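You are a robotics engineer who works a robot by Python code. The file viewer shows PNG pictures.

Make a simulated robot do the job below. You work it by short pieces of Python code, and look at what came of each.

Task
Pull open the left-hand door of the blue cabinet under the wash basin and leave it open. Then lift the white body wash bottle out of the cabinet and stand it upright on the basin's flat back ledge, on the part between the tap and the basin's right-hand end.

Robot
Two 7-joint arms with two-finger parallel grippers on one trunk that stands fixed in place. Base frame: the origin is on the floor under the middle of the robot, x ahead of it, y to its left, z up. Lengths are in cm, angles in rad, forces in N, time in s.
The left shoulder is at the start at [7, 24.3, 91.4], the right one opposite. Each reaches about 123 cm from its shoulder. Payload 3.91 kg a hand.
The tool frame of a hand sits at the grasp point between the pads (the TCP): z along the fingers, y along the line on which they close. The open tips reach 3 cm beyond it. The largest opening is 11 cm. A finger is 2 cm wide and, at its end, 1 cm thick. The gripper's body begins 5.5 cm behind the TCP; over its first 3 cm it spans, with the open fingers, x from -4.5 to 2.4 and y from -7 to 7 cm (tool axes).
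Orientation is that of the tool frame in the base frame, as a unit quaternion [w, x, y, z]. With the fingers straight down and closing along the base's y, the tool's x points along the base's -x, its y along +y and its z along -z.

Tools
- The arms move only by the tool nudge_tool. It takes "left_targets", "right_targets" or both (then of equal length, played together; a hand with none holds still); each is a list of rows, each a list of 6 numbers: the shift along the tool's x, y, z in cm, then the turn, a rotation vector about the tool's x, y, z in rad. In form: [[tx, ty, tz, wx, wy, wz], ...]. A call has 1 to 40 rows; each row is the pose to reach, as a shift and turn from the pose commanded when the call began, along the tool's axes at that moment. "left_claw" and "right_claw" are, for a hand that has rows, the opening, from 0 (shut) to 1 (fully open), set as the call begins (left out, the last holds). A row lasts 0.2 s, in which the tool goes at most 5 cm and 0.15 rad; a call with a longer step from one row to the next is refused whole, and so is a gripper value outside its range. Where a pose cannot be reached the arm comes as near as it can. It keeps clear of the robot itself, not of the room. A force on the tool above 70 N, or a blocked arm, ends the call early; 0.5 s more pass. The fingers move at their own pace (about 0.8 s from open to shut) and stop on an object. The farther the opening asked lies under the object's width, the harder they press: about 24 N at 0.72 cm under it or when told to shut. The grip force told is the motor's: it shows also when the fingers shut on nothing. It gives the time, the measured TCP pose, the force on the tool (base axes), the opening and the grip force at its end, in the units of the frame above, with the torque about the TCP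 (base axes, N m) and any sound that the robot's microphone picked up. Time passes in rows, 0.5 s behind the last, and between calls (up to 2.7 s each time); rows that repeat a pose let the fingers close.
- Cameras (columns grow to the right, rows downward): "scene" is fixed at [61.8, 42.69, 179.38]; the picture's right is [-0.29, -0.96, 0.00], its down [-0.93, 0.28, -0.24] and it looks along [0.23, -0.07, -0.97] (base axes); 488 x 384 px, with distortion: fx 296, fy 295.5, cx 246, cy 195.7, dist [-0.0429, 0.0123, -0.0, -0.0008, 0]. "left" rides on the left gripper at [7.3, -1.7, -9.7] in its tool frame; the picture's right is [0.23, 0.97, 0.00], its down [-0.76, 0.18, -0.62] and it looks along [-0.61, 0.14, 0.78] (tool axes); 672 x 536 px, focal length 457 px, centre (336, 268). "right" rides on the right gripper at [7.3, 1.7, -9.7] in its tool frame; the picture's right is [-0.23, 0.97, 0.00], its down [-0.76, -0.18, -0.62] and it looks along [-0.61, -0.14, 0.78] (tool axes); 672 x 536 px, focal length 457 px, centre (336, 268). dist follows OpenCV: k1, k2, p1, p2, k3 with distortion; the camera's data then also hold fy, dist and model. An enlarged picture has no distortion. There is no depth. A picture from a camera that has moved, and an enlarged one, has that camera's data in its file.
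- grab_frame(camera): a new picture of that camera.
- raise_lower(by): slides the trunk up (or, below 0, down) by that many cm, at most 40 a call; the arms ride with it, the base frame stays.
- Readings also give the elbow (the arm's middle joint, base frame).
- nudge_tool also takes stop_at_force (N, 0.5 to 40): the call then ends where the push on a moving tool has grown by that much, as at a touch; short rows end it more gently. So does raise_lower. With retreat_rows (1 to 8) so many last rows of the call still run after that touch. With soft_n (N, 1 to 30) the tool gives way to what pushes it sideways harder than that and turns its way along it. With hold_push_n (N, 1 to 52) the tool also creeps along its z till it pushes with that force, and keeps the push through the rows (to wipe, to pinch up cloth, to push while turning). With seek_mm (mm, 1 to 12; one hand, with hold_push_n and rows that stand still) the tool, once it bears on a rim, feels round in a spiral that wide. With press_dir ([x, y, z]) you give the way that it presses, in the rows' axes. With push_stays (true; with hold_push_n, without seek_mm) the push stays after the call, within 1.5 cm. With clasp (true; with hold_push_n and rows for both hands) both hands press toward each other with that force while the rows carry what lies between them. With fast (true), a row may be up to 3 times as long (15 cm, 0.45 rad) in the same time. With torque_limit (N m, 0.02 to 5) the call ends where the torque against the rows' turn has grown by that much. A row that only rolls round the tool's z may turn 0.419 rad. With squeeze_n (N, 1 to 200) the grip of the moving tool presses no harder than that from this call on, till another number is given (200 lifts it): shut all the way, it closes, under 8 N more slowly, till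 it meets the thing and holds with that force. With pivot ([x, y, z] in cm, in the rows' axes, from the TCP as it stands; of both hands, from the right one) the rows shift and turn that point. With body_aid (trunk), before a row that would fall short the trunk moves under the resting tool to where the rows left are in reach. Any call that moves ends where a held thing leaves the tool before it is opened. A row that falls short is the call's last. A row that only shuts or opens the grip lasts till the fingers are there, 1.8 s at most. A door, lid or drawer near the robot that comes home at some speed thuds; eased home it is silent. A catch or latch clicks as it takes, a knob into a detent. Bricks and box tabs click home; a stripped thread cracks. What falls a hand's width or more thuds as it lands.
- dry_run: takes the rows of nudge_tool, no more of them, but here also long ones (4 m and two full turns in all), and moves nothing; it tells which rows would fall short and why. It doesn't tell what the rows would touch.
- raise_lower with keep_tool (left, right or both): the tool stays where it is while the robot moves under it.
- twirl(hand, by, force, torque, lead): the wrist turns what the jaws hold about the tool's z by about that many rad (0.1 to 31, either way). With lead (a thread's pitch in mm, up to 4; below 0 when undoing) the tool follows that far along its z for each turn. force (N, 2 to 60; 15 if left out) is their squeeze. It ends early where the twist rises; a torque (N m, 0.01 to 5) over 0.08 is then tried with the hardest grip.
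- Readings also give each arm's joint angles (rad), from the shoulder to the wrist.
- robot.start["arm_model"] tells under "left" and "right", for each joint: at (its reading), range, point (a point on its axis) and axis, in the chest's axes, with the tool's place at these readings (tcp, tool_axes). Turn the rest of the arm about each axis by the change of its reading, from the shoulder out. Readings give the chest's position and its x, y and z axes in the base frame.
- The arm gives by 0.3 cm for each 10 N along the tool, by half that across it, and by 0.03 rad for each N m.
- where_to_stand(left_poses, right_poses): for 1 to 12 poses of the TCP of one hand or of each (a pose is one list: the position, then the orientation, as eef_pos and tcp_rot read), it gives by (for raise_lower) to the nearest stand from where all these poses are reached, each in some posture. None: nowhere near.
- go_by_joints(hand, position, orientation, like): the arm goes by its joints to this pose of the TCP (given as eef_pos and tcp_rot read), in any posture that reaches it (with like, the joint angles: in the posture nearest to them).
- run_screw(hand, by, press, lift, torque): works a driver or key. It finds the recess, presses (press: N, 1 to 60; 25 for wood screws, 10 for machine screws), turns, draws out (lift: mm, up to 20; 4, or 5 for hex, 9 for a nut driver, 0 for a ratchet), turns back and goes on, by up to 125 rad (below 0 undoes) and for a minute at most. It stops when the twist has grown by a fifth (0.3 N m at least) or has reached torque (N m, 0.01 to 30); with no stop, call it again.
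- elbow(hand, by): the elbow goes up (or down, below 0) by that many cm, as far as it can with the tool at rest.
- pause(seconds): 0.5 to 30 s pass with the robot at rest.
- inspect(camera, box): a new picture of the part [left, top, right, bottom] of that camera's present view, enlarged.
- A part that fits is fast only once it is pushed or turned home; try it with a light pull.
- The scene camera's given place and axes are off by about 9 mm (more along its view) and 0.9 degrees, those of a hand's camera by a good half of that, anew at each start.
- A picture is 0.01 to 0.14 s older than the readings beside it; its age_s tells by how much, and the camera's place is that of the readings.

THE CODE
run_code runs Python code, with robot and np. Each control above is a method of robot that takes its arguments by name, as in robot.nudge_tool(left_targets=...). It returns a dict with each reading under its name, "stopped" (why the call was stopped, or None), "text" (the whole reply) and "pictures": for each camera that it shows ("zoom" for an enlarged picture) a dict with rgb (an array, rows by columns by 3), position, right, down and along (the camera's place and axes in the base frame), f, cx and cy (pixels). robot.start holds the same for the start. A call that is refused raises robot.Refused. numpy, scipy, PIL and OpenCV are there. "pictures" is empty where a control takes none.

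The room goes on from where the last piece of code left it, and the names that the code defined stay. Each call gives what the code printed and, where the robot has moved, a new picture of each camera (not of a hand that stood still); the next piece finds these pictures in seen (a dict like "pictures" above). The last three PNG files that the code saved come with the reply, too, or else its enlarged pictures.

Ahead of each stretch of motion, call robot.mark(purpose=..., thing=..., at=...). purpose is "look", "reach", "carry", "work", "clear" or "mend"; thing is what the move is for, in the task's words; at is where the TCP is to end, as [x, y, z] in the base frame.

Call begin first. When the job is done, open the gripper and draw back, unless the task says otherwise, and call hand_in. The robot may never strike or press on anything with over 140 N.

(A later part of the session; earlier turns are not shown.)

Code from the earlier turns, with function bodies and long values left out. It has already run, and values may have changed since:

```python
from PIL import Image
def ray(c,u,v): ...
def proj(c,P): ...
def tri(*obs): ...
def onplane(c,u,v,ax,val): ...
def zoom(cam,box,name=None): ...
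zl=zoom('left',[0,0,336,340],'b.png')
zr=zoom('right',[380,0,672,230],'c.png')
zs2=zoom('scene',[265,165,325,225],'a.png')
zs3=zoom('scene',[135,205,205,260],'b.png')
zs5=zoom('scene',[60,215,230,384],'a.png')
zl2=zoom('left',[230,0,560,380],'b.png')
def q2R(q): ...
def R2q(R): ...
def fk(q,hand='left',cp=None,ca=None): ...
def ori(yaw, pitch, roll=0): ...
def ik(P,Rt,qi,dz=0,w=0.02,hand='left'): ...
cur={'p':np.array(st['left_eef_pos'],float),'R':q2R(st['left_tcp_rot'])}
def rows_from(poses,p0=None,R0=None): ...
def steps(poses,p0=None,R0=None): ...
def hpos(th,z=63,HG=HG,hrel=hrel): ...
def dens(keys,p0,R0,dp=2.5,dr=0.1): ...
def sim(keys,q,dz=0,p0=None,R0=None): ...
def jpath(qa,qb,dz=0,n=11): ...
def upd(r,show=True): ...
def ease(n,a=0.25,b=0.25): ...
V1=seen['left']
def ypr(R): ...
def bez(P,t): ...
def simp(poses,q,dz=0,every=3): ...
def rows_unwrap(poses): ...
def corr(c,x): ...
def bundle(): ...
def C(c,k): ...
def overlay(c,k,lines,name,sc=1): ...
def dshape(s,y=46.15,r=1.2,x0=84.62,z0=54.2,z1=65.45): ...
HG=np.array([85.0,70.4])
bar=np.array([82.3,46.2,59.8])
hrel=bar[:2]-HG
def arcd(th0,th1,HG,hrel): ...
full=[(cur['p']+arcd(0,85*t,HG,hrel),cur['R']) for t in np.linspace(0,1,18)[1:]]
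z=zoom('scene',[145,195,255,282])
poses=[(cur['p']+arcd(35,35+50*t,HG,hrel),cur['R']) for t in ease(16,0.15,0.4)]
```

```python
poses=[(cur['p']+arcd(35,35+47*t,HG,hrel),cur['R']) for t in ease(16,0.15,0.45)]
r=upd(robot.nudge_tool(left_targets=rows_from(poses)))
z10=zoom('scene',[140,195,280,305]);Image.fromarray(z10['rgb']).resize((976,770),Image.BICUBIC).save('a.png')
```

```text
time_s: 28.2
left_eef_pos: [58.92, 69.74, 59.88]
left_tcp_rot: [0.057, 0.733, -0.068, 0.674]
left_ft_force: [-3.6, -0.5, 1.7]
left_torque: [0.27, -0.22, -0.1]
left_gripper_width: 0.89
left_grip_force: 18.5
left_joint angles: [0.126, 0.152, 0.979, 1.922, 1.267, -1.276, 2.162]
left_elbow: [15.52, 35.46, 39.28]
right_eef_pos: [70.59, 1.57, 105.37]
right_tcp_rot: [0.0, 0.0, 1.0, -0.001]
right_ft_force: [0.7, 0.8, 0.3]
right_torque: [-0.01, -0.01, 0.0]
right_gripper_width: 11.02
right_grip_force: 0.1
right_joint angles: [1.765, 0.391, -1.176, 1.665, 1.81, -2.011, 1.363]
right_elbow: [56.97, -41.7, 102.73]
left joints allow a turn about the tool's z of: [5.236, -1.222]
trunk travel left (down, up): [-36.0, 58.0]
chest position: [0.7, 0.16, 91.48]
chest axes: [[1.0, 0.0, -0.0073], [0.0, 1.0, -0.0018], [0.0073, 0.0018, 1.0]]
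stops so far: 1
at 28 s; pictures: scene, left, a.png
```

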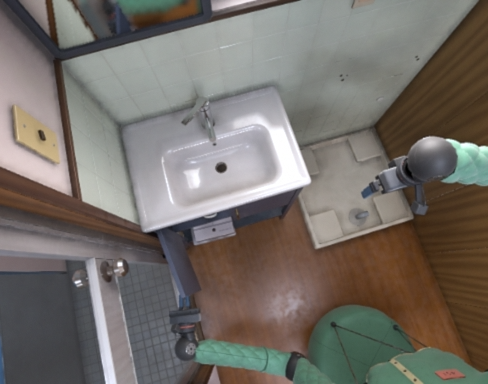

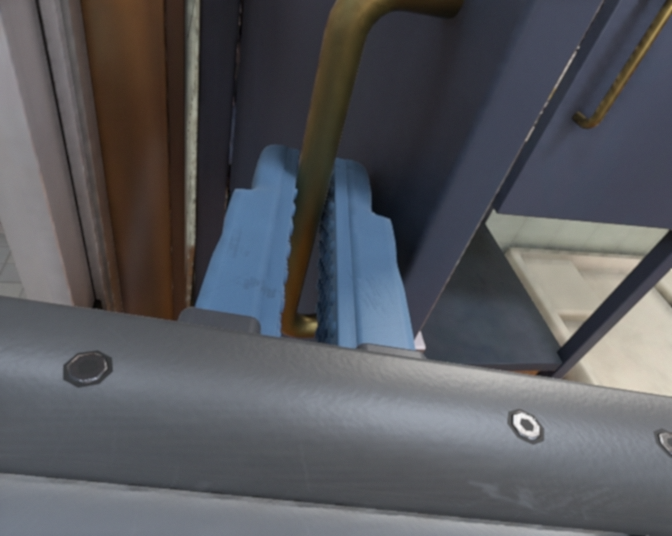

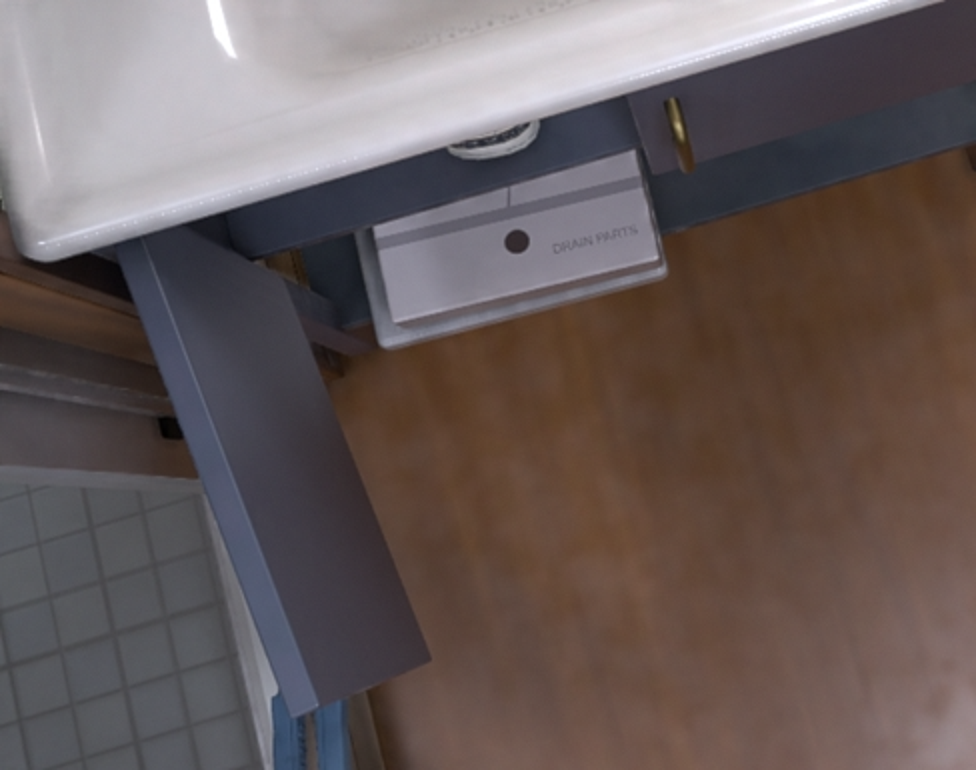

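```python
c=C(z10,'S')
print('bottom inner',onplane(c,431/2,660/2,2,43.3),onplane(c,288/2,280/2,2,43.3))
for zz in (74,76,78): print(zz,'top',onplane(c,293/2,716/2,2,zz),onplane(c,317/2,708/2,2,zz),onplane(c,115/2,247/2,2,zz))
for zz in (45,47): print(zz,'bottle',[onplane(c,u/2,v/2,2,zz) for u,v in [(447,150),(497,157),(541,121)]],'floor edge',onplane(c,500/2,186/2,2,zz))
zt=cur['R'][:,2];p1=cur['p']-3.0*zt+[0,0,0]
Pb=np.array([52.6,70.3,60.4])
posesA=[(cur['p'],cur['R'])]*3+[(bez([cur['p'],p1,Pb],t),cur['R']) for t in ease(5,0.4,0.2)]
posesA+=[(bez([Pb,[51.8,66,61],[52.5,59,62]],t),ori(-10+5*t,5)) for t in ease(5,0.3,0.0)]
posesB=[(bez([[52.5,59,62],[54,52.5,63],[70,52.5,62]],t),ori(-5+5*t,5)) for t in ease(10,0.2,0.4)]
print(steps(posesA+posesB))
simp(posesA+posesB,cur['q'].copy())
print(robot.dry_run(left_targets=rows_from(posesA+posesB))['text'])
```

```text
bottom inner [58.59 65.54 43.3 ] [84.7  68.63 43.3 ]
74 top [58.64 67.6  74.  ] [58.66 66.38 74.  ] [83.71 71.05 74.  ]
76 top [58.69 67.13 76.  ] [58.72 65.94 76.  ] [83.29 70.51 76.  ]
78 top [58.75 66.67 78.  ] [58.77 65.49 78.  ] [82.87 69.98 78.  ]
45 bottle [array([89.79, 56.1 , 45.  ]), array([88.38, 53.02, 45.  ]), array([89.89, 49.57, 45.  ])] floor edge [86.44 53.34 45.  ]
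47 bottle [array([89.37, 55.91, 47.  ]), array([87.98, 52.87, 47.  ]), array([89.47, 49.47, 47.  ])] floor edge [86.07 53.18 47.  ]
(np.float64(3.1746619020742943), 0.019833286954481052)
2 [58.9 69.7 59.9] [ 0.12  0.15  0.98  1.91  1.26 -1.28  2.16] 0.0 elb [15. 35. 39.] wr [40. 73. 61.] max [63.1 78.2]
5 [55.4 70.2 60.2] [ 0.09  0.15  1.02  1.95  1.3  -1.3   2.16] 0.0 elb [13. 35. 39.] wr [36. 73. 62.] max [59.6 78.7]
8 [52.5 69.5 60.5] [ 0.05  0.13  1.05  2.    1.32 -1.32  2.19] 0.0 elb [11. 34. 39.] wr [33. 73. 62.] max [56.6 77.9]
11 [52.3 62.  61.6] [ 0.03 -0.    1.    2.16  1.2  -1.27  2.25] 0.0 elb [11. 27. 38.] wr [33. 64. 63.] max [56.  69.9]
14 [53.4 57.1 62.3] [ 0.04 -0.09  0.95  2.25  1.09 -1.24  2.28] 0.0 elb [11. 23. 38.] wr [34. 58. 64.] max [56.9 64.7]
17 [58.9 53.7 62.5] [ 0.11 -0.14  0.86  2.23  0.94 -1.18  2.3 ] 0.0 elb [15. 19. 38.] wr [40. 54. 64.] max [62.2 61. ]
20 [67.5 52.5 62.1] [ 0.22 -0.16  0.77  2.12  0.8  -1.1   2.29] 0.0 elb [21. 18. 40.] wr [48. 53. 64.] max [70.6 59.6]
22 [70.  52.5 62. ] [ 0.25 -0.16  0.76  2.08  0.77 -1.08  2.28] 0.0 elb [23. 18. 40.] wr [51. 52. 64.] max [73.1 59.5]
every row is in reach
at 28 s; pictures: scene
```

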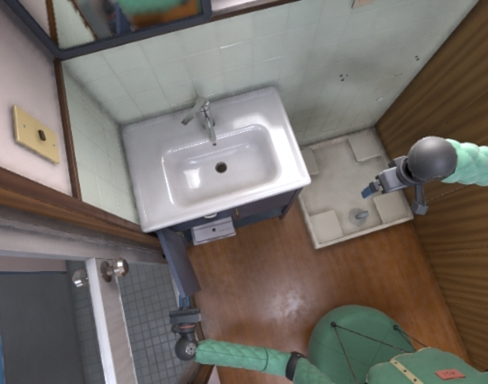

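```python
robot.mark(purpose='clear',thing='handle of the left-hand door',at=[52.5,59,62])
r=upd(robot.nudge_tool(left_targets=rows_from(posesA[2:]),left_claw=0.145,squeeze_n=200))
if r['stopped'] is None and 'leant' not in r['text']:
    robot.mark(purpose='reach',thing='white body wash bottle',at=[91,53,54])
    r=upd(robot.nudge_tool(left_targets=rows_from(posesB),left_claw=1.0))
```

```text
time_s: 31.9
left_eef_pos: [52.77, 58.89, 62.2]
left_tcp_rot: [0.033, 0.74, -0.025, 0.671]
left_ft_force: [0.0, 1.1, 0.4]
left_torque: [-0.01, 0.05, -0.01]
left_gripper_width: 1.59
left_grip_force: 0.1
left_joint angles: [0.03, -0.047, 0.972, 2.236, 1.134, -1.25, 2.307]
left_elbow: [10.67, 24.87, 37.4]
right_eef_pos: [70.59, 1.59, 105.37]
right_tcp_rot: [0.0, 0.0, 1.0, -0.001]
right_ft_force: [0.5, 0.4, 0.5]
right_torque: [0.03, -0.01, -0.01]
right_gripper_width: 11.02
right_grip_force: 0.1
right_joint angles: [1.765, 0.389, -1.176, 1.663, 1.81, -2.012, 1.363]
right_elbow: [56.92, -41.64, 102.8]
left joints allow a turn about the tool's z of: [6.283, -0.698]
trunk travel left (down, up): [-36.0, 58.0]
chest position: [0.7, 0.11, 91.44]
chest axes: [[1.0, 0.0001, -0.0073], [-0.0001, 1.0, -0.0012], [0.0073, 0.0012, 1.0]]
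stops so far: 1
time_s: 34.1
left_eef_pos: [70.02, 52.68, 61.97]
left_tcp_rot: [0.002, 0.735, -0.005, 0.678]
left_ft_force: [0.5, 0.8, 0.5]
left_torque: [-0.02, -0.04, 0.02]
left_gripper_width: 10.96
left_grip_force: 0.1
left_joint angles: [0.244, -0.147, 0.756, 2.087, 0.784, -1.08, 2.283]
left_elbow: [22.76, 18.87, 39.94]
right_eef_pos: [70.7, 1.6, 105.26]
right_tcp_rot: [0.0, 0.0, 1.0, -0.001]
right_ft_force: [0.2, -0.7, 0.1]
right_torque: [-0.01, -0.04, 0.0]
right_gripper_width: 11.02
right_grip_force: 0.1
right_joint angles: [1.766, 0.389, -1.175, 1.667, 1.81, -2.012, 1.367]
right_elbow: [57.18, -41.57, 102.76]
left joints allow a turn about the tool's z of: [6.283, 0.0]
trunk travel left (down, up): [-36.0, 58.0]
chest position: [0.75, 0.05, 91.55]
chest axes: [[1.0, 0.0, -0.0086], [0.0, 1.0, -0.0005], [0.0086, 0.0005, 1.0]]
stops so far: 1
at 34 s; pictures: scene, left
```

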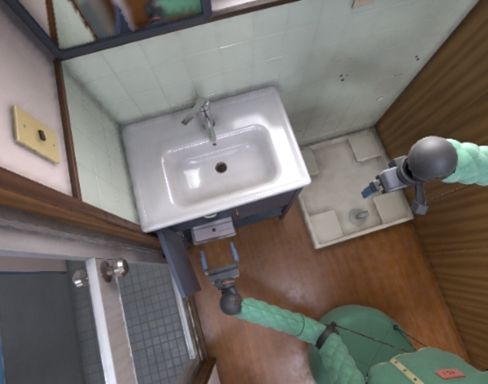

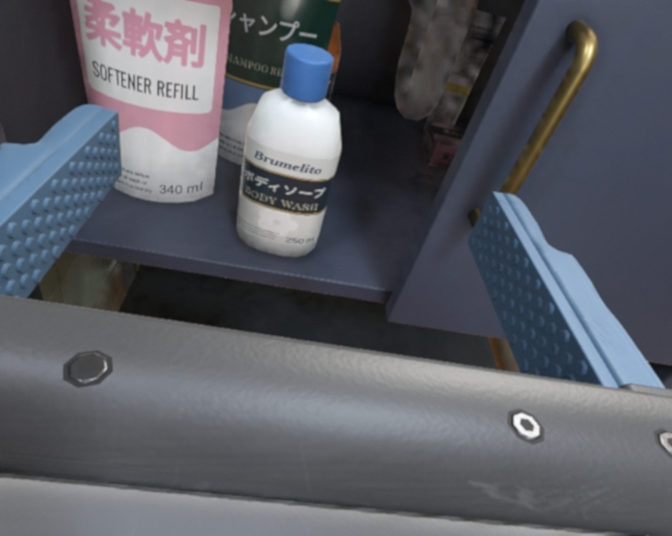

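```python
V4=seen['left'];T4=(cur['p'].copy(),cur['R'].copy())
zb=zoom('left',[130,30,430,300],'a.png')
z11=zoom('scene',[192,200,232,232]);Image.fromarray(z11['rgb']).resize((976,770),Image.BICUBIC).save('b.png')
```

```text
at 34 s; pictures: a.png, b.png
```

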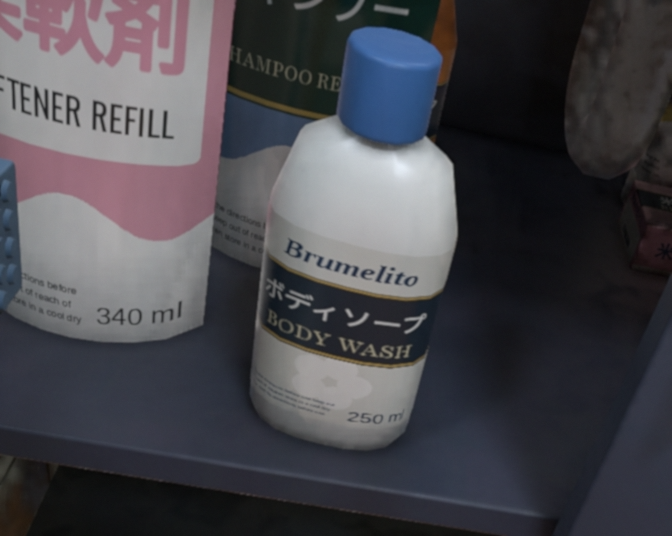

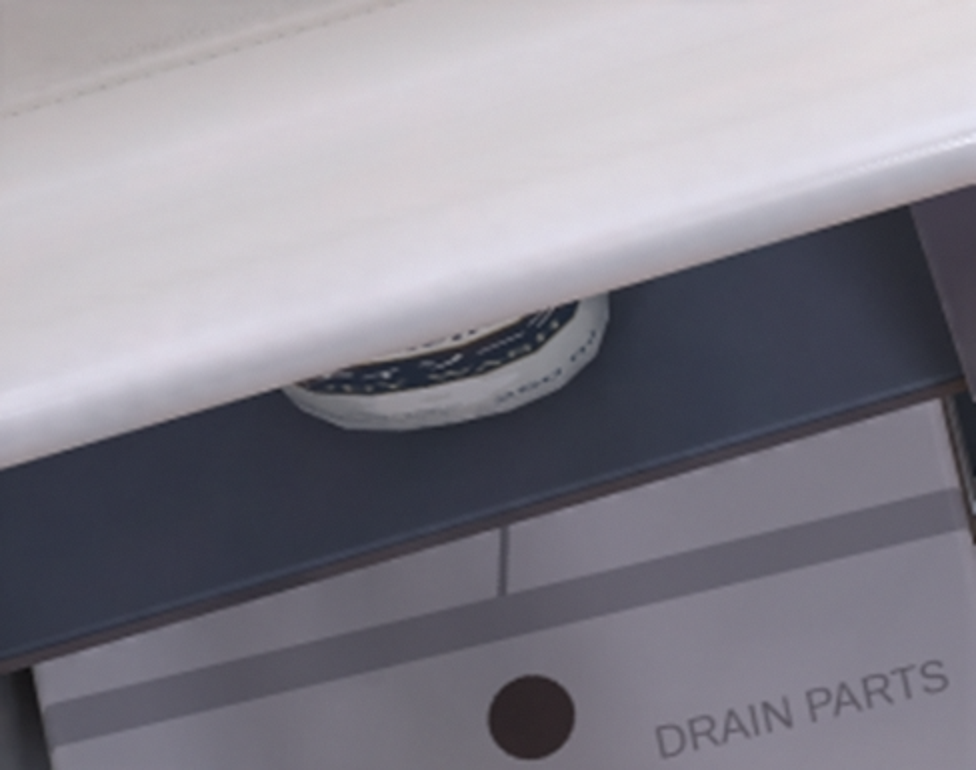

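```python
cl=C(zb,'L');cs=C(z11,'S');c4=C(V4,'L')
print('250',tri((cl,364,418),(cs,530/2,386/2)))
for zz in (44.5,45,45.5):
    print(zz,'edge',onplane(cl,0,424,2,zz),onplane(cl,555,516,2,zz),onplane(cs,0,652/2,2,zz),onplane(cs,965/2,372/2,2,zz))
zf=45.0
print('base',[onplane(cl,u,v,2,zf) for u,v in [(255,412),(275,432),(315,445),(355,451),(385,448),(404,433)]])
print('base scene',[onplane(cs,u/2,v/2,2,zf+0.8) for u,v in [(285,390),(305,415),(345,430),(410,430),(490,417),(560,392),(597,357),(609,320)]])
print('pouch',[onplane(cl,u,v,2,zf) for u,v in [(203,325),(150,341),(90,340),(30,325)]],'green',[onplane(cl,u,v,2,zf) for u,v in [(213,248),(258,268)]])
for x in (90,90.5,91):
    print(x,'cap top',onplane(cl,395,47,0,x),'shoulder',onplane(cl,274,190,0,x),onplane(cl,458,222,0,x),'low',onplane(cl,251,385,0,x),onplane(cl,410,415,0,x),'neck',onplane(cl,303,128,0,x),onplane(cl,452,163,0,x))
print('pouch right edge',[onplane(cl,u,v,0,92.5) for u,v in [(203,325),(235,5)]])
print('R door edge',onplane(c4,388,320,0,84.6),onplane(c4,525,0,0,86.3),'handle',onplane(c4,578,30,0,84.6))
```

```text
250 (array([88.46, 51.62, 46.36]), [0.11, 0.11])
44.5 edge [86.66 64.91 44.5 ] [86.74 43.42 44.5 ] [86.75 62.72 44.5 ] [86.67 43.5  44.5 ]
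45 edge [86.15 64.68 45.  ] [86.23 43.62 45.  ] [86.65 62.64 45.  ] [86.58 43.5  45.  ]
45.5 edge [85.64 64.45 45.5 ] [85.71 43.83 45.5 ] [86.56 62.57 45.5 ] [86.49 43.5  45.5 ]
base [array([89.27, 55.99, 45.  ]), array([88.29, 55.04, 45.  ]), array([87.94, 53.42, 45.  ]), array([87.99, 51.82, 45.  ]), array([88.48, 50.63, 45.  ]), array([89.61, 49.89, 45.  ])]
base scene [array([89.83, 56.07, 45.8 ]), array([89.25, 55.82, 45.8 ]), array([88.75, 55.16, 45.8 ]), array([88.39, 53.97, 45.8 ]), array([88.2 , 52.44, 45.8 ]), array([88.28, 51.03, 45.8 ]), array([88.73, 50.17, 45.8 ]), array([89.36, 49.76, 45.8 ])]
pouch [array([94.39, 59.06, 45.  ]), array([92.58, 60.9 , 45.  ]), array([91.91, 63.15, 45.  ]), array([92.16, 65.6 , 45.  ])] green [array([100.75,  59.84,  45.  ]), array([99.78, 57.5 , 45.  ])]
90 cap top [90.   53.13 59.79] shoulder [90.   56.25 54.31] [90.  49.9 54.6] low [90.   56.32 45.74] [90.   49.79 45.69] neck [90.   55.55 56.66] [90.   50.6  56.62]
90.5 cap top [90.5  53.12 59.62] shoulder [90.5  56.3  54.05] [90.5  49.84 54.34] low [90.5  56.37 45.33] [90.5  49.73 45.27] neck [90.5  55.58 56.44] [90.5  50.55 56.4 ]
91 cap top [91.   53.11 59.46] shoulder [91.   56.34 53.79] [91.   49.78 54.08] low [91.   56.42 44.92] [91.   49.66 44.86] neck [91.   55.62 56.22] [91.   50.49 56.18]
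pouch right edge [array([92.5 , 58.75, 46.39]), array([92.5 , 58.32, 59.05])]
R door edge [84.6  43.4  43.27] [86.3  43.44 65.87] handle [84.6  41.06 65.54]
at 34 s; pictures: none, as the robot has not moved
```

```python
Pg=np.array([89.8,53.05,51.9]);a0=ypr(cur['R']);a1=np.array([-2,15,0.])
poses=[(bez([cur['p'],[78,53.4,54],Pg],t),ori(*(a0+(a1-a0)*min(1,t*1.3)))) for t in ease(14,0.2,0.5)]
print(steps(poses));d=robot.dry_run(left_targets=rows_from(poses));print(d['text'])
if 'short' not in d['text']:
    r=upd(robot.nudge_tool(left_targets=rows_from(poses),left_claw=0.8))
```

```text
(np.float64(2.3018244830796903), 0.02453820720214968)
every row is in reach
time_s: 37.2
left_eef_pos: [89.79, 53.09, 52.12]
left_tcp_rot: [0.009, 0.793, -0.01, 0.609]
left_ft_force: [-0.1, 0.9, 0.5]
left_torque: [-0.02, 0.0, -0.02]
left_gripper_width: 8.76
left_grip_force: 0.1
left_joint angles: [0.468, -0.075, 0.679, 1.597, 0.592, -0.949, 2.224]
left_elbow: [33.99, 22.59, 44.36]
right_eef_pos: [70.69, 1.62, 105.26]
right_tcp_rot: [0.0, 0.0, 1.0, -0.001]
right_ft_force: [0.3, 0.2, -0.5]
right_torque: [-0.01, 0.02, 0.0]
right_gripper_width: 11.02
right_grip_force: 0.0
right_joint angles: [1.766, 0.389, -1.175, 1.669, 1.812, -2.012, 1.368]
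right_elbow: [57.18, -41.57, 102.76]
left joints allow a turn about the tool's z of: [6.283, -1.047]
trunk travel left (down, up): [-36.0, 58.0]
chest position: [0.88, 0.16, 91.43]
chest axes: [[1.0, 0.0, -0.0097], [0.0, 1.0, -0.0007], [0.0097, 0.0007, 1.0]]
stops so far: 1
at 37 s; pictures: scene, left
```

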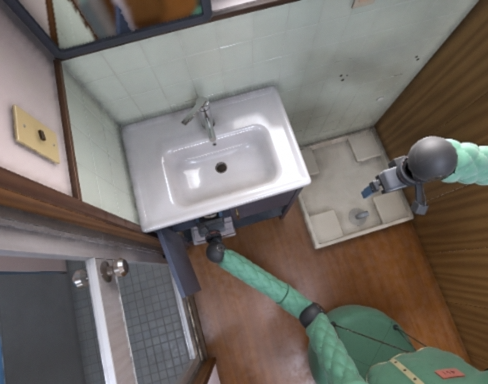

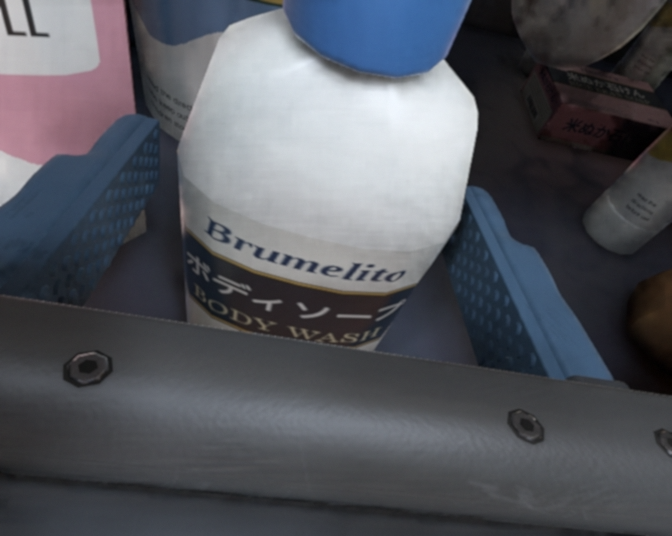

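```python
V5=seen['left'];c5=C(V5,'L')
print('neck L',tri((cl,303,128),(c5,225,29)),'neck R',tri((cl,452,163),(c5,477,102)))
print('sh L',tri((cl,274,190),(c5,178,151)),'sh R',tri((cl,458,232),(c5,461,216)))
print('pouch corner',tri((cl,203,325),(c5,146,233)))
print('basin FL',tri((C(zs3,'S'),68,190),(C(zl,'L'),409,490)))
print('basin FR',tri((C(zs2,'S'),340,118),(C(zr,'R'),265,360)))
zB=zoom('scene',[110,70,330,244]);Image.fromarray(zB['rgb']).resize((1464,1155),Image.BICUBIC).save('a.png')
Image.fromarray(V1['rgb'][:320,:300]).resize((900,960),Image.BICUBIC).save('b.png')
zR=zoom('right',[470,100,672,345],'c.png')
```

```text
neck L (array([93.25, 55.76, 55.22]), [0.01, 0.01]) neck R (array([90.04, 50.58, 56.65]), [0.04, 0.04])
sh L (array([89.68, 56.15, 54.44]), [0.08, 0.08]) sh R (array([89.21, 49.96, 54.58]), [0.07, 0.07])
pouch corner (array([95.23, 59.16, 44.36]), [0.04, 0.04])
basin FL (array([83.43, 73.98, 78.15]), [0.09, 0.09])
basin FR (array([83.69, 13.23, 77.34]), [0.08, 0.08])
at 37 s; pictures: a.png, b.png, c.png
```

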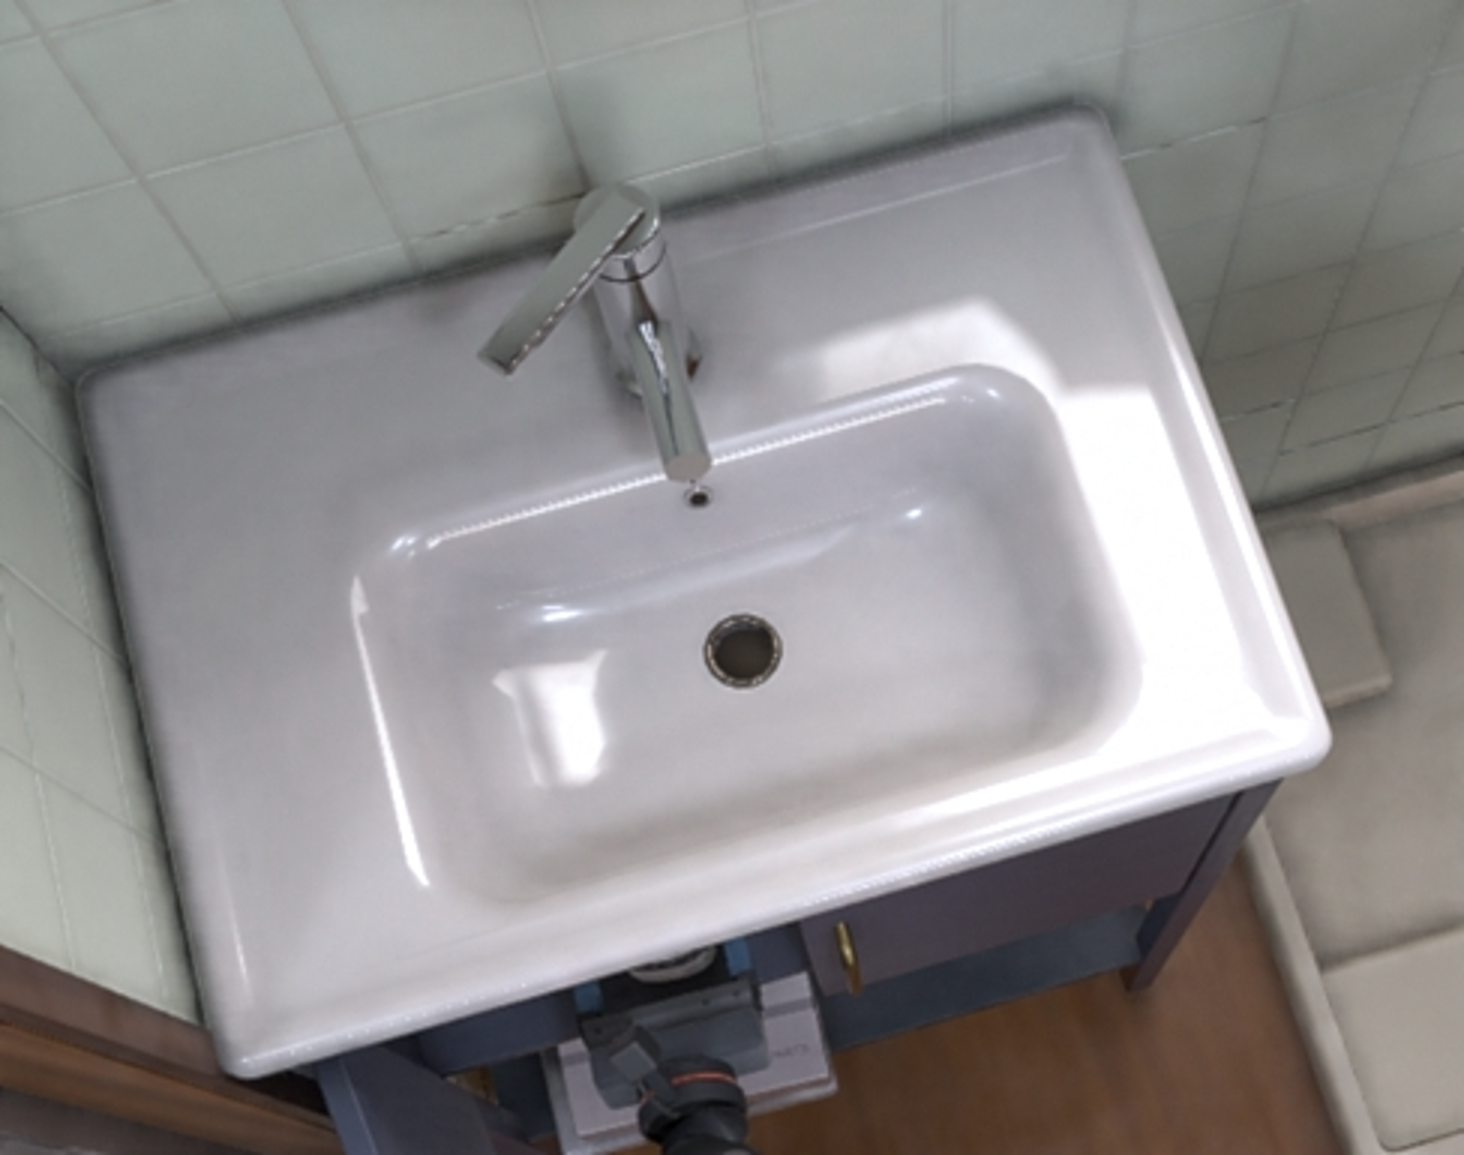

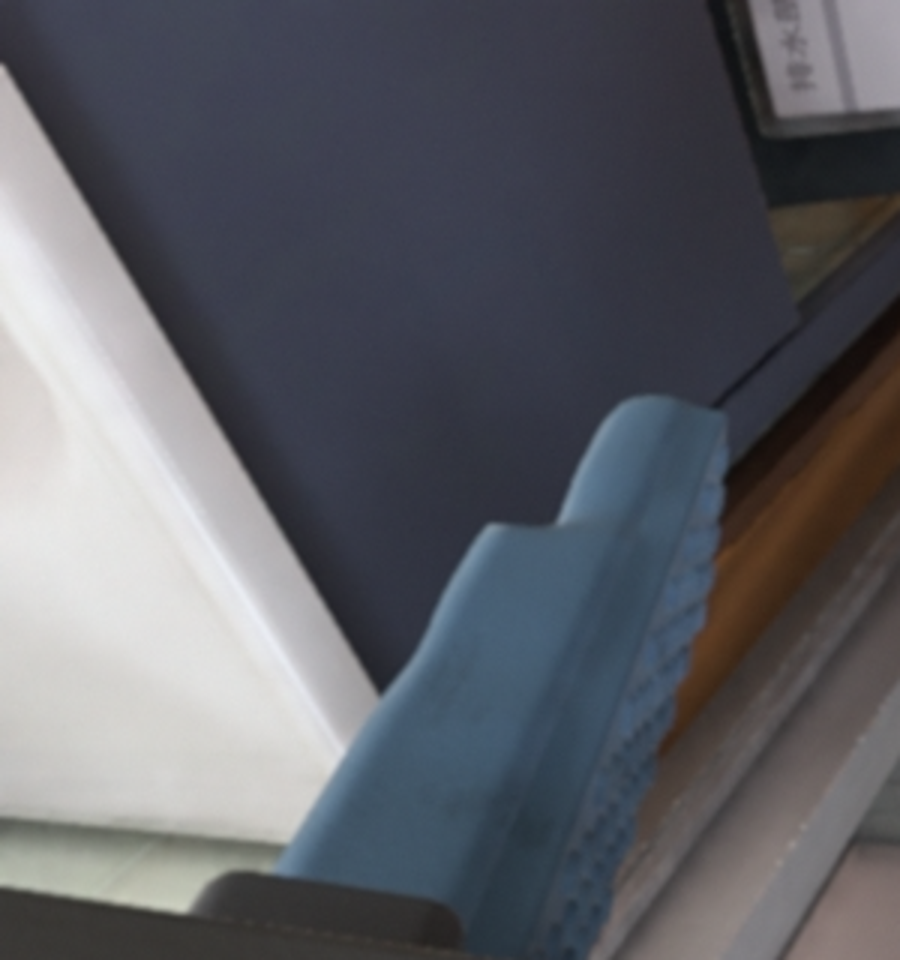

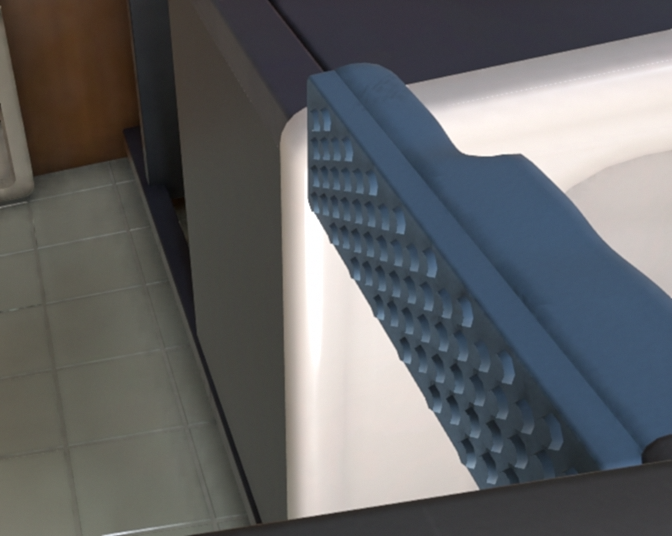

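```python
r=upd(robot.nudge_tool(left_targets=[[0,0,0,0,0,0]],left_claw=0,squeeze_n=20))
Tg=(cur['p'].copy(),cur['R'].copy())
```

```text
time_s: 38.4
left_eef_pos: [89.77, 53.12, 52.09]
left_tcp_rot: [0.008, 0.793, -0.012, 0.609]
left_ft_force: [0.5, -0.5, -0.2]
left_mean force: [0.0, -0.28, 0.02]
left_torque: [0.0, -0.07, 0.0]
left_gripper_width: 6.31
left_grip_force: 19.1
left_joint angles: [0.466, -0.075, 0.677, 1.597, 0.592, -0.949, 2.22]
left_elbow: [33.99, 22.59, 44.36]
right_eef_pos: [70.7, 1.62, 105.26]
right_tcp_rot: [0.0, 0.0, 1.0, -0.001]
right_ft_force: [0.3, 0.1, 0.5]
right_mean force: [0.06, -0.03, 0.24]
right_torque: [0.03, -0.03, 0.03]
right_gripper_width: 11.02
right_grip_force: 0.0
right_joint angles: [1.766, 0.389, -1.175, 1.669, 1.812, -2.012, 1.368]
right_elbow: [57.18, -41.57, 102.76]
left joints allow a turn about the tool's z of: [6.283, -1.047]
trunk travel left (down, up): [-36.0, 58.0]
chest position: [0.88, 0.16, 91.43]
chest axes: [[1.0, -0.0001, -0.0097], [0.0001, 1.0, -0.0006], [0.0097, 0.0006, 1.0]]
stops so far: 1
at 38 s; pictures: scene, left
```

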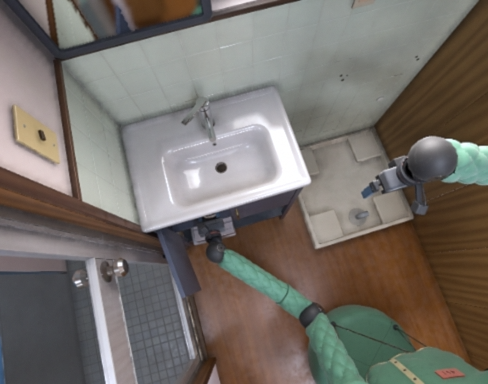

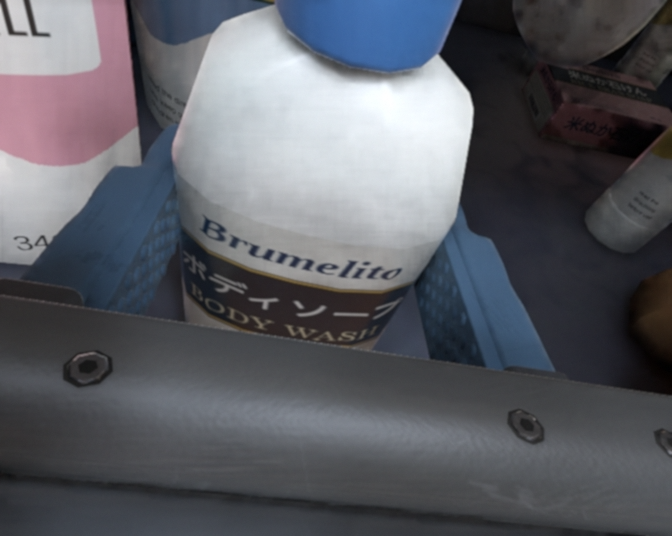

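```python
V6=seen['left']
cB=C(zB,'S')
for zz in (78,79.5):
    print(zz,{n:onplane(cB,u/3,v/3,2,zz).round(1) for n,(u,v) in dict(tap=(655,358),BR=(1100,108),BL=(80,375),FR=(1328,755),FL=(228,1070),bowlback=(850,392),ledgeback=(850,210),ledgeright=(1120,280)).items()})
robot.mark(purpose='carry',thing='white body wash bottle',at=[117,28,86])
p0=cur['p']
poses=[(bez([p0,p0+[0,0,3.8],[76,53.5,52.5],[74.5,51,58]],t),cur['R']) for t in ease(13,0.3,0.25)]
print(steps(poses),np.array([p for p,_ in poses]).round(1))
r=upd(robot.nudge_tool(left_targets=rows_from(poses)))
```

```text
78 {'tap': array([117.2,  42.3,  78. ]), 'BR': array([125.3,  12.8,  78. ]), 'BL': array([125.7,  74.4,  78. ]), 'FR': array([83.6, 13.2, 78. ]), 'FL': array([83.9, 74.4, 78. ]), 'bowlback': array([111.8,  32.2,  78. ]), 'ledgeback': array([123.1,  28.9,  78. ]), 'ledgeright': array([114.1,  15.2,  78. ])}
79.5 {'tap': array([116.3,  42.3,  79.5]), 'BR': array([124.3,  13.2,  79.5]), 'BL': array([124.8,  73.9,  79.5]), 'FR': array([83.2, 13.7, 79.5]), 'FL': array([83.6, 73.9, 79.5]), 'bowlback': array([111.1,  32.3,  79.5]), 'ledgeback': array([122.1,  29.1,  79.5]), 'ledgeright': array([113.4,  15.6,  79.5])}
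(np.float64(2.192131333461084), 0.0) [[89.8 53.1 52.3]
 [89.6 53.1 52.7]
 [89.1 53.1 53.3]
 [87.9 53.1 53.8]
 [86.1 53.1 54.1]
 [84.1 53.1 54.3]
 [81.9 52.9 54.5]
 [79.8 52.7 54.8]
 [77.8 52.4 55.2]
 [76.1 52.  55.9]
 [75.1 51.5 56.9]
 [74.6 51.2 57.6]
 [74.5 51.  58. ]]
time_s: 41.3
left_eef_pos: [74.57, 51.01, 57.67]
left_tcp_rot: [0.007, 0.794, -0.011, 0.608]
left_ft_force: [-0.6, 0.1, -2.9]
left_torque: [-0.03, 0.04, -0.01]
left_gripper_width: 6.31
left_grip_force: 18.9
left_joint angles: [0.291, -0.147, 0.707, 2.0, 0.599, -1.154, 2.334]
left_elbow: [25.3, 18.61, 40.86]
right_eef_pos: [70.7, 1.62, 105.26]
right_tcp_rot: [0.0, 0.0, 1.0, -0.001]
right_ft_force: [-0.1, -0.4, 0.9]
right_torque: [0.02, -0.01, -0.02]
right_gripper_width: 11.02
right_grip_force: 0.1
right_joint angles: [1.766, 0.389, -1.175, 1.669, 1.81, -2.011, 1.367]
right_elbow: [57.18, -41.57, 102.76]
left joints allow a turn about the tool's z of: [6.283, 0.0]
trunk travel left (down, up): [-36.0, 58.0]
chest position: [0.69, 0.06, 91.45]
chest axes: [[1.0, 0.0, -0.009], [-0.0001, 1.0, -0.0006], [0.009, 0.0006, 1.0]]
stops so far: 1
at 41 s; pictures: scene, left
```

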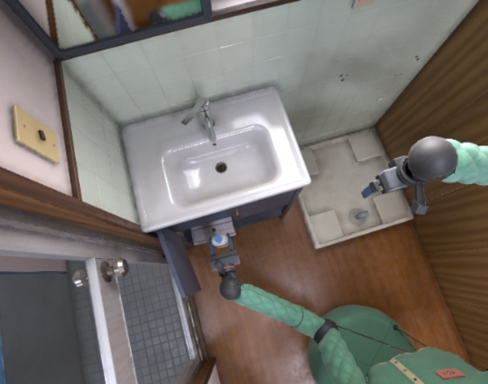

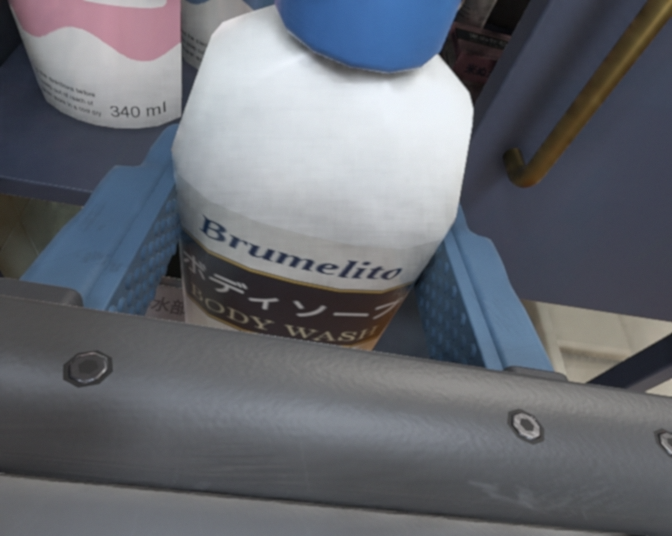

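```python
r=upd(robot.raise_lower(by=35))
```

```text
time_s: 46.1
left_eef_pos: [74.68, 50.97, 92.6]
left_tcp_rot: [0.007, 0.794, -0.011, 0.608]
left_ft_force: [0.8, 0.4, -1.4]
left_torque: [0.03, 0.02, 0.02]
left_gripper_width: 6.31
left_grip_force: 18.9
left_joint angles: [0.288, -0.145, 0.707, 2.004, 0.602, -1.154, 2.335]
left_elbow: [24.97, 18.38, 75.29]
right_eef_pos: [70.75, 1.57, 140.3]
right_tcp_rot: [0.0, 0.0, 1.0, -0.001]
right_ft_force: [0.4, -0.2, -0.5]
right_torque: [0.01, -0.01, 0.02]
right_gripper_width: 11.02
right_grip_force: 0.1
right_joint angles: [1.766, 0.391, -1.173, 1.674, 1.813, -2.012, 1.374]
right_elbow: [56.87, -41.63, 137.97]
trunk travel left (down, up): [-71.0, 23.0]
chest position: [1.2, 0.01, 126.43]
chest axes: [[1.0, 0.0, -0.0094], [0.0, 1.0, -0.0006], [0.0094, 0.0006, 1.0]]
stops so far: 1
at 46 s; pictures: scene, right, left
```

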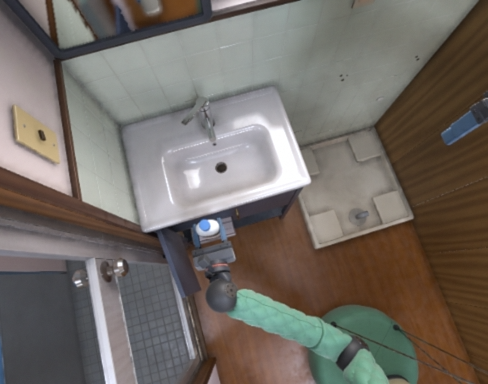

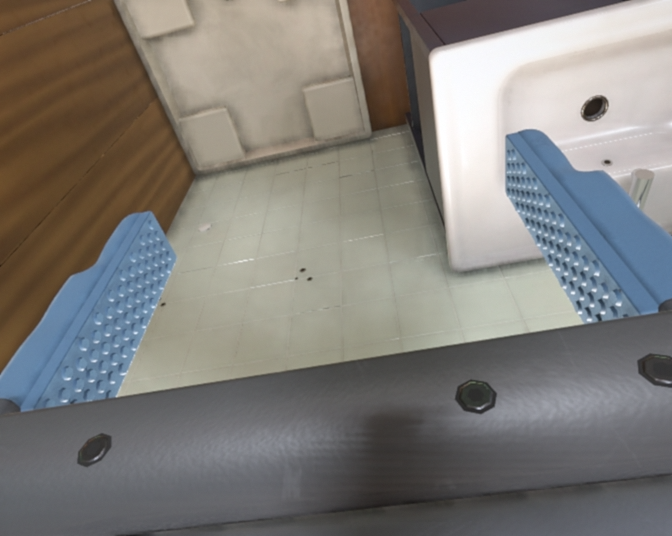

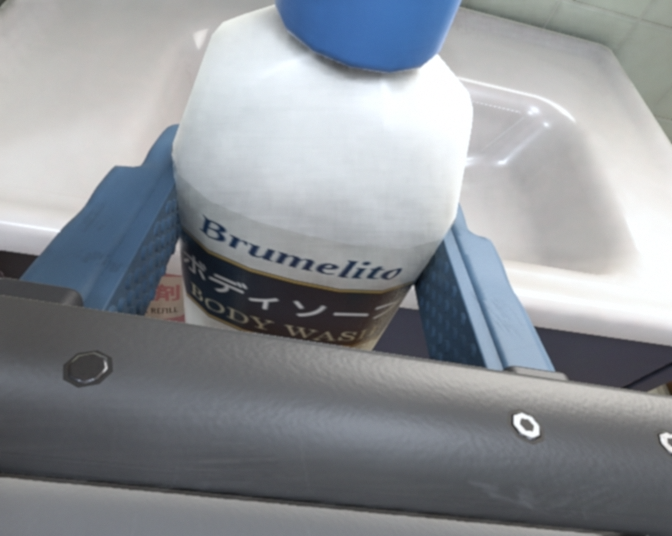

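```python
V7=seen['left'];R7=seen['right'];c7=C(V7,'L');r7=C(R7,'R')
print('BR',tri((cB,1100/3,108/3),(r7,452,269),(c7,610,48)))
print('FR',tri((cB,1326/3,760/3),(r7,431,51)))
print('drain',tri((cB,744/3,651/3),(r7,594,107)))
print('overflow',tri((cB,699/3,498/3),(r7,607,162)))
print('spout tip',tri((cB,687/3,466/3),(r7,644,173)))
for zz in (78,79): print(zz,'bowl back',onplane(c7,500,88,2,zz),onplane(cB,950/3,367/3,2,zz),'back edge',onplane(c7,540,27,2,zz),onplane(r7,500,265,2,zz),onplane(cB,900/3,155/3,2,zz))
a0=ypr(Tg[1]);print(a0,ypr(cur['R']))
Pp=np.array([116.4,28.3,89.0])
a1=a0+[-8,0,0]
poses=[(bez([cur['p'],[86,34,94],[103,28.5,95],Pp],t),ori(*(a0+(a1-a0)*t))) for t in ease(22,0.25,0.35)]
print(steps(poses));simp(poses,cur['q'].copy())
print(robot.dry_run(left_targets=rows_from(poses+[(Pp-[0,0,4],poses[-1][1])]))['text'])
z12=zoom('left',[440,0,672,185],'a.png')
z13=zoom('right',[420,120,672,320],'b.png')
```

```text
BR (array([123.93,  13.26,  79.77]), [0.2, 0.51, 0.32])
FR (array([83.25, 13.29, 77.38]), [0.21, 0.21])
drain (array([101.86,  42.12,  67.93]), [0.3, 0.3])
overflow (array([109.22,  42.17,  75.02]), [0.17, 0.17])
spout tip (array([106.04,  42.42,  85.85]), [0.31, 0.31])
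78 bowl back [112.32  29.71  78.  ] [111.69  26.22  78.  ] back edge [130.13  20.21  78.  ] [125.94  22.71  78.  ] [125.7   25.05  78.  ]
79 bowl back [110.43  30.65  79.  ] [111.2   26.38  79.  ] back edge [127.48  21.55  79.  ] [125.08  22.44  79.  ] [125.07  25.23  79.  ]
[-1.62 14.96  0.11] [-1.45 15.12  0.13]
(np.float64(3.386896450640306), 0.008589987369994475)
2 [77.  47.8 92.9] [ 0.31 -0.18  0.66  1.97  0.55 -1.12  2.33] 0.0 elb [26. 17. 76.] wr [59. 48. 98.] max [80.4 55.2]
5 [83.1 41.2 93.4] [ 0.37 -0.25  0.59  1.9   0.44 -1.06  2.34] 0.0 elb [29. 13. 78.] wr [65. 42. 98.] max [86.7 48.7]
8 [90.9 35.4 93.7] [ 0.46 -0.28  0.53  1.75  0.36 -0.97  2.34] 0.0 elb [34. 11. 81.] wr [73. 37. 99.] max [94.6 43.2]
11 [99.  31.6 93.3] [ 0.57 -0.27  0.51  1.55  0.32 -0.87  2.33] 0.0 elb [38. 11. 84.] wr [81. 33. 98.] max [102.8  39.6]
14 [107.1  29.3  92. ] [ 0.69 -0.23  0.5   1.3   0.34 -0.75  2.3 ] 0.0 elb [43. 14. 88.] wr [89. 32. 97.] max [111.1  37.5]
17 [113.2  28.4  90.3] [ 0.79 -0.17  0.49  1.05  0.41 -0.63  2.25] 0.0 elb [48. 17. 91.] wr [95. 31. 95.] max [117.3  36.8]
20 [116.1  28.3  89.1] [ 0.84 -0.13  0.48  0.91  0.47 -0.56  2.19] 0.0 elb [50. 19. 93.] wr [98. 31. 94.] max [120.3  36.8]
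21 [116.4  28.3  89. ] [ 0.85 -0.13  0.48  0.89  0.48 -0.56  2.19] 0.0 elb [50. 19. 93.] wr [98. 31. 94.] max [120.6  36.8]
every row is in reach
at 46 s; pictures: scene, a.png, b.png
```

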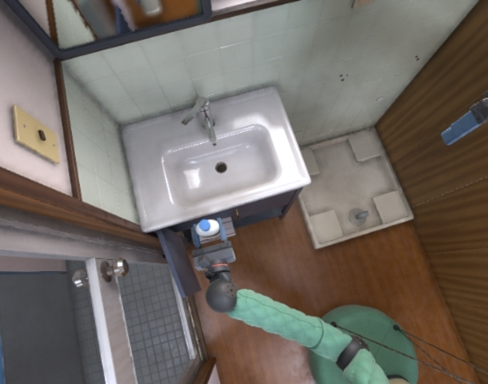

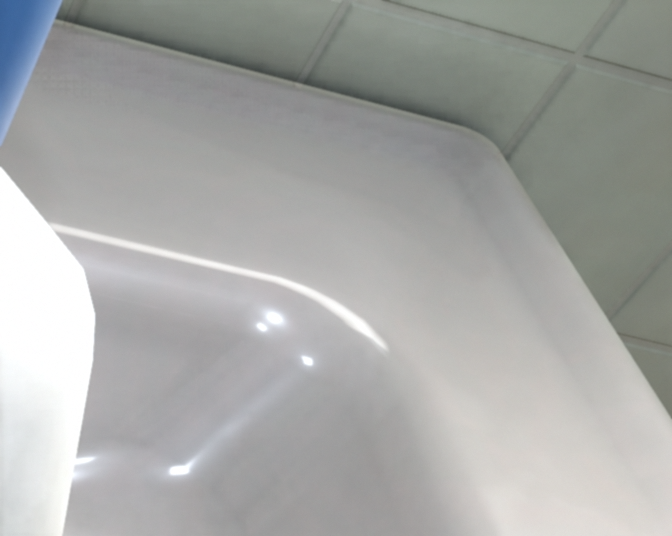

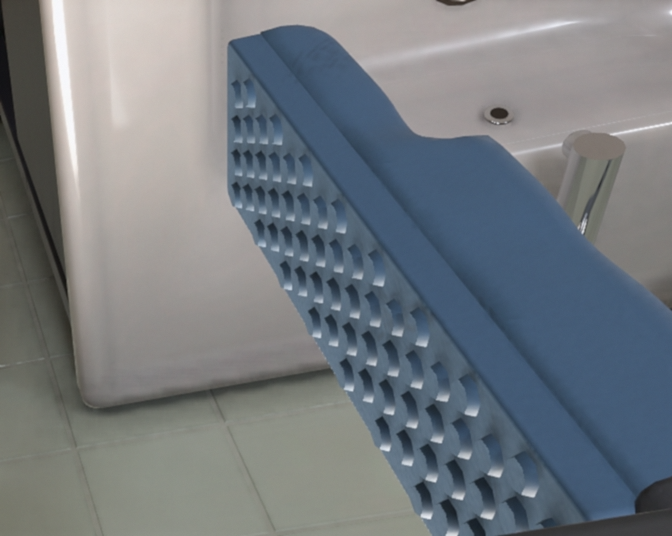

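```python
Pp=np.array([116.3,28.0,88.4])
poses=[(bez([cur['p'],[86,34,94],[105,28.2,95],Pp],t),ori(*(a0+(a1-a0)*t))) for t in ease(22,0.25,0.35)]
r=upd(robot.nudge_tool(left_targets=rows_from(poses)))
print(ypr(cur['R']))
z14=zoom('scene',[190,75,300,162]);Image.fromarray(z14['rgb']).resize((976,770),Image.BICUBIC).save('a.png')
```

```text
time_s: 51.0
left_eef_pos: [116.23, 28.15, 88.56]
left_tcp_rot: [0.052, 0.79, -0.067, 0.607]
left_ft_force: [0.3, -0.4, -2.4]
left_torque: [0.01, -0.01, -0.03]
left_gripper_width: 6.31
left_grip_force: 19.1
left_joint angles: [0.801, -0.091, 0.358, 0.96, 0.497, -0.555, 2.302]
left_elbow: [48.17, 20.82, 91.51]
right_eef_pos: [70.67, 1.57, 140.32]
right_tcp_rot: [0.0, 0.0, 1.0, -0.001]
right_ft_force: [-0.3, 0.2, -0.1]
right_torque: [-0.03, 0.03, 0.0]
right_gripper_width: 11.02
right_grip_force: 0.0
right_joint angles: [1.768, 0.393, -1.171, 1.682, 1.817, -2.012, 1.381]
right_elbow: [57.15, -42.03, 137.89]
left joints allow a turn about the tool's z of: [6.283, -1.222]
trunk travel left (down, up): [-71.0, 23.0]
chest position: [1.48, -0.04, 126.44]
chest axes: [[0.9999, 0.0, -0.0119], [0.0, 1.0, -0.0001], [0.0119, 0.0001, 0.9999]]
stops so far: 1
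[-9.74 14.92 -0.05]
at 51 s; pictures: scene, left, a.png
```

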